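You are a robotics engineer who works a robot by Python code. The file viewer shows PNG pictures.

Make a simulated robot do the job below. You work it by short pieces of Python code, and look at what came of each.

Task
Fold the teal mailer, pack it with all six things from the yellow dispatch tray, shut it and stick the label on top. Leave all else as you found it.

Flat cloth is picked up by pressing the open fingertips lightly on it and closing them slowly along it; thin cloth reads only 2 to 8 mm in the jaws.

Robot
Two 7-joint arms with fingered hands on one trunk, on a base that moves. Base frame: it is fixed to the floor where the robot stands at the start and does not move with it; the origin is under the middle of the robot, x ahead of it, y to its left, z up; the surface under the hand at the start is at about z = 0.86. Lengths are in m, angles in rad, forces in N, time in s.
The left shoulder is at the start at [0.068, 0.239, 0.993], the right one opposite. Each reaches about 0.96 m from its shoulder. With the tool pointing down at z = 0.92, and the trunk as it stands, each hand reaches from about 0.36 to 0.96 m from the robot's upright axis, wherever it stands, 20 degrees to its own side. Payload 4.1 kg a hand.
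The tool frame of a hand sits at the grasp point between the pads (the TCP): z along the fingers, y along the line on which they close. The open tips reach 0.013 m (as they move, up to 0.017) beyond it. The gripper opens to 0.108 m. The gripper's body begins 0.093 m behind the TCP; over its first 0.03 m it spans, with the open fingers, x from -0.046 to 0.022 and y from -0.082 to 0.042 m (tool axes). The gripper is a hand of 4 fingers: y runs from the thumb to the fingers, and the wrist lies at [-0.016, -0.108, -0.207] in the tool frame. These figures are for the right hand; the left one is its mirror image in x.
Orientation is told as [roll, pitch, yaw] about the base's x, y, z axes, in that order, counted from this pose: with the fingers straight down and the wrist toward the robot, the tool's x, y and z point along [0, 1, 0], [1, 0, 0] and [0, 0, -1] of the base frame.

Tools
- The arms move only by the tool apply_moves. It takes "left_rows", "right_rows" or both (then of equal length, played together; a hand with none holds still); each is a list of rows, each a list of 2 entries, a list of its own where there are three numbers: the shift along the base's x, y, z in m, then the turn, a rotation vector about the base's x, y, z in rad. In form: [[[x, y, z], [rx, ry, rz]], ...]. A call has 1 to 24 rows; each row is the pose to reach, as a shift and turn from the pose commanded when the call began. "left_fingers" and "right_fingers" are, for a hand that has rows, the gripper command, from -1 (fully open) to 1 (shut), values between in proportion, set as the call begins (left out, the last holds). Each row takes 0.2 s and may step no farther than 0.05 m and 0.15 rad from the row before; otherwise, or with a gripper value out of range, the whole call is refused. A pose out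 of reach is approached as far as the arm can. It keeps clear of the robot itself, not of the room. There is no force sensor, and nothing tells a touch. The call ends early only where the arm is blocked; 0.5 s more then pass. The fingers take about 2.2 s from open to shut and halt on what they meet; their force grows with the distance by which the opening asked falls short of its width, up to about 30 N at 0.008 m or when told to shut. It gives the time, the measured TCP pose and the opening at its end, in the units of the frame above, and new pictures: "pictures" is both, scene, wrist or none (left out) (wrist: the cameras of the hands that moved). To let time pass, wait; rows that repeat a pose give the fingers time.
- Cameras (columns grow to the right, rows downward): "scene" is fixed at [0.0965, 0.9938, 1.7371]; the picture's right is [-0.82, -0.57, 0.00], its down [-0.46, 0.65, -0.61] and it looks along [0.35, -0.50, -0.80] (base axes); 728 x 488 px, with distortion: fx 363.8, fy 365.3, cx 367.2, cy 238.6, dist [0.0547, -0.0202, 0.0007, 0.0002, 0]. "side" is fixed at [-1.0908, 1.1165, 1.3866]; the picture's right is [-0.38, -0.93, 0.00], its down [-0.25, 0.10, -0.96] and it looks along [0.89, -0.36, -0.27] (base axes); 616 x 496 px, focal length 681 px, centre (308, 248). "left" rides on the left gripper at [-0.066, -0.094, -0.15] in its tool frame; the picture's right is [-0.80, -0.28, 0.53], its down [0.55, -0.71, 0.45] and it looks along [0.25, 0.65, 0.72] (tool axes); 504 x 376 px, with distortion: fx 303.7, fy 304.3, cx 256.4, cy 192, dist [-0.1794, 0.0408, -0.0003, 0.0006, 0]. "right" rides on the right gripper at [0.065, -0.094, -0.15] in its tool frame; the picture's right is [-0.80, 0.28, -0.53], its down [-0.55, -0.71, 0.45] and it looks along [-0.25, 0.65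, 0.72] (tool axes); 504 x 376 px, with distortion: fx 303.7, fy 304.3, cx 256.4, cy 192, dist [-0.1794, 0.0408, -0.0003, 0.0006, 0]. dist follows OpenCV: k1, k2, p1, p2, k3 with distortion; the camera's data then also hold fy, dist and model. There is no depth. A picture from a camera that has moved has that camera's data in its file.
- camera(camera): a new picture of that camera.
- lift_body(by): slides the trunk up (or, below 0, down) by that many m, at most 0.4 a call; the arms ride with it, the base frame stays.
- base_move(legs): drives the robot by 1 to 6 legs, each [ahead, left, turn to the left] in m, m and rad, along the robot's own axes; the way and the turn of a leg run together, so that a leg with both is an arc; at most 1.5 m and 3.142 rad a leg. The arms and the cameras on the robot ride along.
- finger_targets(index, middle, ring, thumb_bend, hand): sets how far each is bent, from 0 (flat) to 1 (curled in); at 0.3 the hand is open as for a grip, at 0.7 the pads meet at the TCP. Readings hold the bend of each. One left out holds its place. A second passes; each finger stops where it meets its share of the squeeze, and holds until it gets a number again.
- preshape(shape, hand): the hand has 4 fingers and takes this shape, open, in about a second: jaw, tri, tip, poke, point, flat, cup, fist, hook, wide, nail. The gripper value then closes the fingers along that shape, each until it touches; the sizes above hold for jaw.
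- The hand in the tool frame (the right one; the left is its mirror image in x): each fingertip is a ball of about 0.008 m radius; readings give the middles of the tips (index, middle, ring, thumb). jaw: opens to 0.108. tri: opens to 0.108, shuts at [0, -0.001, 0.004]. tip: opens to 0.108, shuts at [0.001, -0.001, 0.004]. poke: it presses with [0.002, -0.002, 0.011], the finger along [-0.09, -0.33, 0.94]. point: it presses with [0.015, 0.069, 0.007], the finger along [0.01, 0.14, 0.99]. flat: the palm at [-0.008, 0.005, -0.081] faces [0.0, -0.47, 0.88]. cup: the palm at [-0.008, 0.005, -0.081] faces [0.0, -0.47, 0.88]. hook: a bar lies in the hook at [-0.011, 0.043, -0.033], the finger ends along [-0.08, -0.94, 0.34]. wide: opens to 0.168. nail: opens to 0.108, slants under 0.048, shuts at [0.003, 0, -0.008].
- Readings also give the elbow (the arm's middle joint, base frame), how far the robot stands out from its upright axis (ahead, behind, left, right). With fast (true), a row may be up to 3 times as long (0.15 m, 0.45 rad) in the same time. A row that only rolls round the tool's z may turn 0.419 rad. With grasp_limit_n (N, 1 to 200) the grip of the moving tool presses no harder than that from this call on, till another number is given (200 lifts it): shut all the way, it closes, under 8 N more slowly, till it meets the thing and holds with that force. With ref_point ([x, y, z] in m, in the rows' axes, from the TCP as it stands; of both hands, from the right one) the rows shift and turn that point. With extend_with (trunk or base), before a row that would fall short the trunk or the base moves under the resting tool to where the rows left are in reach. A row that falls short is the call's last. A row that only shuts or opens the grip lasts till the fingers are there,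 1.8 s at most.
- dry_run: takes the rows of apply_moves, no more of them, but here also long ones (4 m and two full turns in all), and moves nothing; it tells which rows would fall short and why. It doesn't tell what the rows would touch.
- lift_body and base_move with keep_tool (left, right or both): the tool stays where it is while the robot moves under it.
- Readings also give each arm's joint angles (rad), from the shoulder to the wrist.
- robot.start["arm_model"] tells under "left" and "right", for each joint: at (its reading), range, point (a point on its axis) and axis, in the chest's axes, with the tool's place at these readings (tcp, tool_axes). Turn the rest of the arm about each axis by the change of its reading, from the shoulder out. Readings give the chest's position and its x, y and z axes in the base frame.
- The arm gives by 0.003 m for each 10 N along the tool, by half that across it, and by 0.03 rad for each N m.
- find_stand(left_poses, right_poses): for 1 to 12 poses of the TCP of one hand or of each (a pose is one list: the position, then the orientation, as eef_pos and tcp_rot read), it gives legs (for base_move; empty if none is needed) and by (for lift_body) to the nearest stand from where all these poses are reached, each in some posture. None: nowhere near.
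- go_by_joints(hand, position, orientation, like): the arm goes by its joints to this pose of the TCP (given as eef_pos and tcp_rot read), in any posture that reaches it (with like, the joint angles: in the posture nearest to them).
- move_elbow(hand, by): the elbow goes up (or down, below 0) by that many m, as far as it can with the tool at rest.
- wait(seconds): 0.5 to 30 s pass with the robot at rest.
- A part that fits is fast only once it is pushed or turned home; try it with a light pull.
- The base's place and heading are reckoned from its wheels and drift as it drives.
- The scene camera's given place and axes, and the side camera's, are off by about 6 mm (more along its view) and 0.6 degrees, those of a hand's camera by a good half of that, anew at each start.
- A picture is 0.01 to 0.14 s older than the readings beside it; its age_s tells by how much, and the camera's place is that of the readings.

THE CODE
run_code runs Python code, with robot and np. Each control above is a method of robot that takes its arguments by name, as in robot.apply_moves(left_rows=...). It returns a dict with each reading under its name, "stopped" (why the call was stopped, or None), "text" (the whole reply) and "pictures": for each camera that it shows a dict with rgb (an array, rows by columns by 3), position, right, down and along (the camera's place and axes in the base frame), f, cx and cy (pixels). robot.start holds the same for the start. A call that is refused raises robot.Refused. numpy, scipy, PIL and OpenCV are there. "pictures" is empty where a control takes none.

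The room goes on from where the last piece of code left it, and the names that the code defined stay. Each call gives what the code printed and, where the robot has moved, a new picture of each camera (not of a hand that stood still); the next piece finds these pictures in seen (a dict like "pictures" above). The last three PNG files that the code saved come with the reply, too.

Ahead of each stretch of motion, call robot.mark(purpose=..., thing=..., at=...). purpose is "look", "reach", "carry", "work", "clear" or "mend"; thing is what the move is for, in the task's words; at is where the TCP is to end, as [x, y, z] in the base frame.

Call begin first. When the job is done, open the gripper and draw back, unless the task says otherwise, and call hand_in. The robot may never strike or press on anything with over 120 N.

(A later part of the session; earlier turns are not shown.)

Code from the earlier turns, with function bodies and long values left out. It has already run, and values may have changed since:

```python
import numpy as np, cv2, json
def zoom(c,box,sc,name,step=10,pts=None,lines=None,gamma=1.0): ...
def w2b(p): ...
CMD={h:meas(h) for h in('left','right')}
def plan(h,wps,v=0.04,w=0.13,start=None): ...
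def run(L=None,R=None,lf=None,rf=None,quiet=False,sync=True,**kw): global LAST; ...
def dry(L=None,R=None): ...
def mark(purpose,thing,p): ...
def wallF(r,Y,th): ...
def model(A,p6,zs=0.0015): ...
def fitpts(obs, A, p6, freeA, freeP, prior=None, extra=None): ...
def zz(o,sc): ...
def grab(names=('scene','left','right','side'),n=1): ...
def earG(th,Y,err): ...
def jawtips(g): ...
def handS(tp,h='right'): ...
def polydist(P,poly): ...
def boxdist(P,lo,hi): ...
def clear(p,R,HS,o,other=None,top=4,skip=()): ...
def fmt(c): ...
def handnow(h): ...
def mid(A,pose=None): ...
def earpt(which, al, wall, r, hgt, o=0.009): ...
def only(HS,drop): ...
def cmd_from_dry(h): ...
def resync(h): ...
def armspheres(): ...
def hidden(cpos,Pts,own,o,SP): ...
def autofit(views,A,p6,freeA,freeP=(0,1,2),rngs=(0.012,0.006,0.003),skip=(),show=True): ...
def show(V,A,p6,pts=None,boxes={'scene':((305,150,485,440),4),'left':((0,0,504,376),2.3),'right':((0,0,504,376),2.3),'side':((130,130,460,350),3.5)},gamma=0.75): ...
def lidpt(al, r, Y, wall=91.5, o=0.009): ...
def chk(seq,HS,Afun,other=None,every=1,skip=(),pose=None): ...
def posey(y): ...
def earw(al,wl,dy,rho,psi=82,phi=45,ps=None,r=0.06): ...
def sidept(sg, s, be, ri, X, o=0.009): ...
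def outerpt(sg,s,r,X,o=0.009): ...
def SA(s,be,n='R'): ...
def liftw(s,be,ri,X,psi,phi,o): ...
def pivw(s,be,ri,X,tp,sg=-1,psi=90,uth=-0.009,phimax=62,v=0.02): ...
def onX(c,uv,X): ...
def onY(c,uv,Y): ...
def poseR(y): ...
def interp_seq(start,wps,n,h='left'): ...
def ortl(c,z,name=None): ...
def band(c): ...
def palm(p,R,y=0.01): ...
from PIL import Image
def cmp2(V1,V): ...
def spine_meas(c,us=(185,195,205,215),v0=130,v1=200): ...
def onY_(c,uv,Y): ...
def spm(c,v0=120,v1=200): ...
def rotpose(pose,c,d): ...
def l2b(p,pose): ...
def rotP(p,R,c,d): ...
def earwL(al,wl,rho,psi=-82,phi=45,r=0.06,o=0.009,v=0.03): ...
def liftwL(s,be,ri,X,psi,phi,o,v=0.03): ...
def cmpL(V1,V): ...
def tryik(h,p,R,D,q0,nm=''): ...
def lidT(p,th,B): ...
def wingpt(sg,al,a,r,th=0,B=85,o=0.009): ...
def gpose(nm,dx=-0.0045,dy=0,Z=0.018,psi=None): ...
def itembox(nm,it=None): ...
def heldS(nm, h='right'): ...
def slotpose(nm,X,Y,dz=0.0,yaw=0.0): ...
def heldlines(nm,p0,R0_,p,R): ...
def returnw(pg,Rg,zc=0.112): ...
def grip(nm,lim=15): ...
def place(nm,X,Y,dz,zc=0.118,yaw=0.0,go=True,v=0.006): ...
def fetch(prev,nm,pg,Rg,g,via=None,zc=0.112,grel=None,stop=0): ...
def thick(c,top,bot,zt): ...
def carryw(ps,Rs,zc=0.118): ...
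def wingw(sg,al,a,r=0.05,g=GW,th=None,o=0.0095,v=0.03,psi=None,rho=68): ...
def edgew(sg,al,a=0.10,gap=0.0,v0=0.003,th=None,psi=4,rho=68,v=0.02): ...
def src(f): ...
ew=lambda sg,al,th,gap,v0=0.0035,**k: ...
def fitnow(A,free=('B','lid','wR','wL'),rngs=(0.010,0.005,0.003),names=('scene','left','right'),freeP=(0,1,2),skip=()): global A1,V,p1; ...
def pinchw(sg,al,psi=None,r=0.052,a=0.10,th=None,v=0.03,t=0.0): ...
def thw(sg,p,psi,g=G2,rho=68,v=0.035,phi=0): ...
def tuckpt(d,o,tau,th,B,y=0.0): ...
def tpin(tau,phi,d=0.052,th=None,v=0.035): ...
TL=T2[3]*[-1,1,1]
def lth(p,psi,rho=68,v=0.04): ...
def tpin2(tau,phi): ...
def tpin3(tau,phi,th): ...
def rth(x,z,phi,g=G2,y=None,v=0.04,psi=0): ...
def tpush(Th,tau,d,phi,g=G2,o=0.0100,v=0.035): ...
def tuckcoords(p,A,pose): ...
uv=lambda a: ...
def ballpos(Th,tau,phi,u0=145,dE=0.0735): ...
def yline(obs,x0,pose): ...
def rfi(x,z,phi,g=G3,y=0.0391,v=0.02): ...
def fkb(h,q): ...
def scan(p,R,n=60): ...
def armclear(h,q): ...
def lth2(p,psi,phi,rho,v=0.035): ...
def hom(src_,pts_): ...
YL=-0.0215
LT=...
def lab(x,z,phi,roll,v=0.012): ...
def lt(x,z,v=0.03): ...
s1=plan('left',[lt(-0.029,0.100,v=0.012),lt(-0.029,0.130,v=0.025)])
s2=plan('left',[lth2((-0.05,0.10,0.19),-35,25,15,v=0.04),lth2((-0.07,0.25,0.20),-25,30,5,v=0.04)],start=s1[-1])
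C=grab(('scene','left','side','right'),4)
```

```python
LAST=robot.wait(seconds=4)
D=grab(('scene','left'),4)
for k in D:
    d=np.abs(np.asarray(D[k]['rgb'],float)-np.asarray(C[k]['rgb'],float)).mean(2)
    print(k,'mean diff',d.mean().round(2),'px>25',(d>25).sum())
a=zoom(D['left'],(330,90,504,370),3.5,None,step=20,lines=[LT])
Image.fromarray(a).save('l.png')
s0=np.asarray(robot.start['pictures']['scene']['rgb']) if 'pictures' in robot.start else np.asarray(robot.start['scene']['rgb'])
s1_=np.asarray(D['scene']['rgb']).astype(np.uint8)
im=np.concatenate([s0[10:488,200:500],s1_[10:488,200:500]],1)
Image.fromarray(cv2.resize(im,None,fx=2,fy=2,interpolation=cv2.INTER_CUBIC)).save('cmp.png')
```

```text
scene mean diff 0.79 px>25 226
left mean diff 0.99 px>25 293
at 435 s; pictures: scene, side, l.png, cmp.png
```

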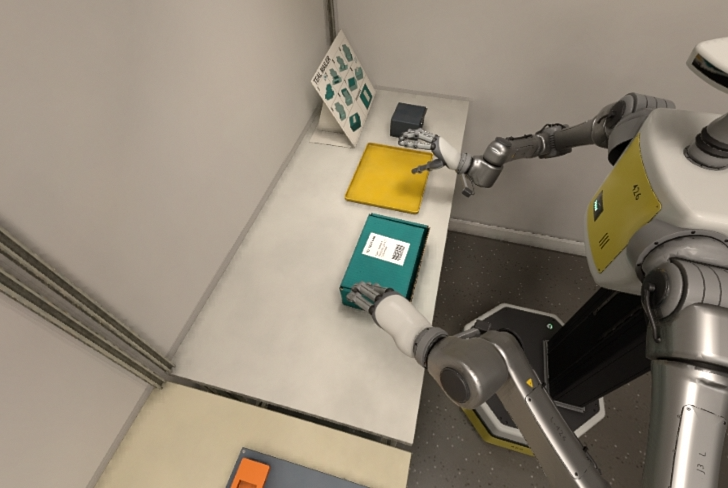

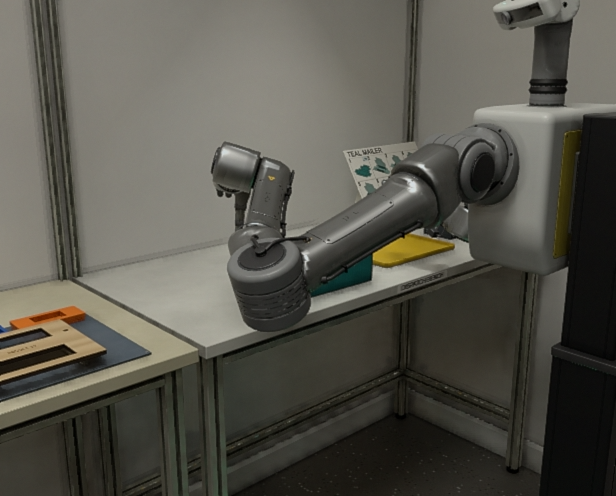

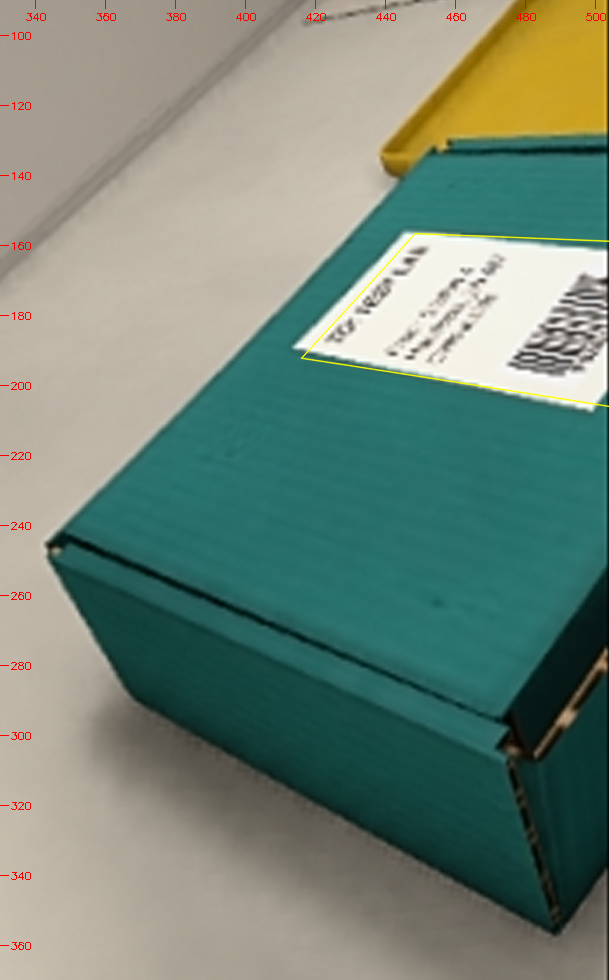

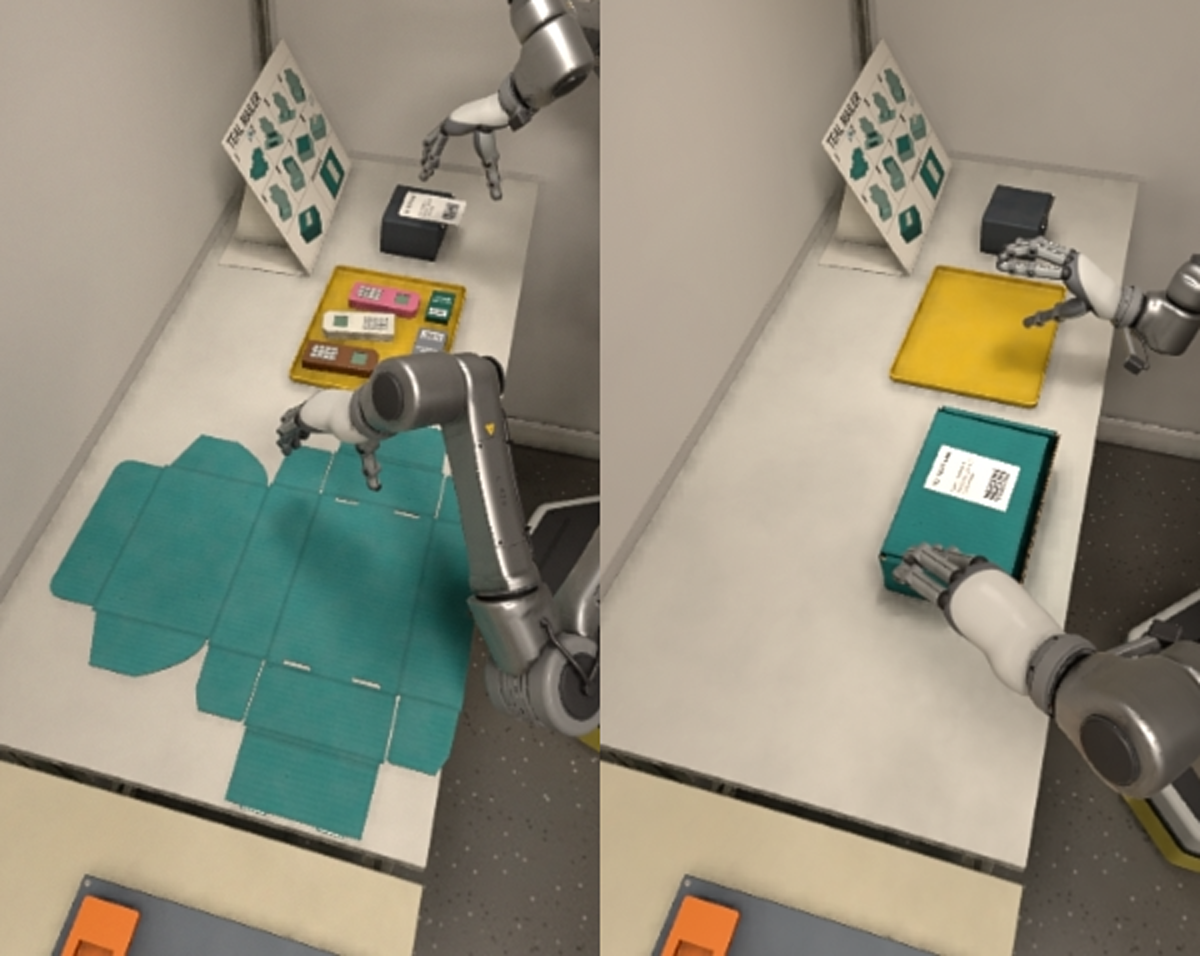

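Request:
hand_in()

```text
Handed in.
```

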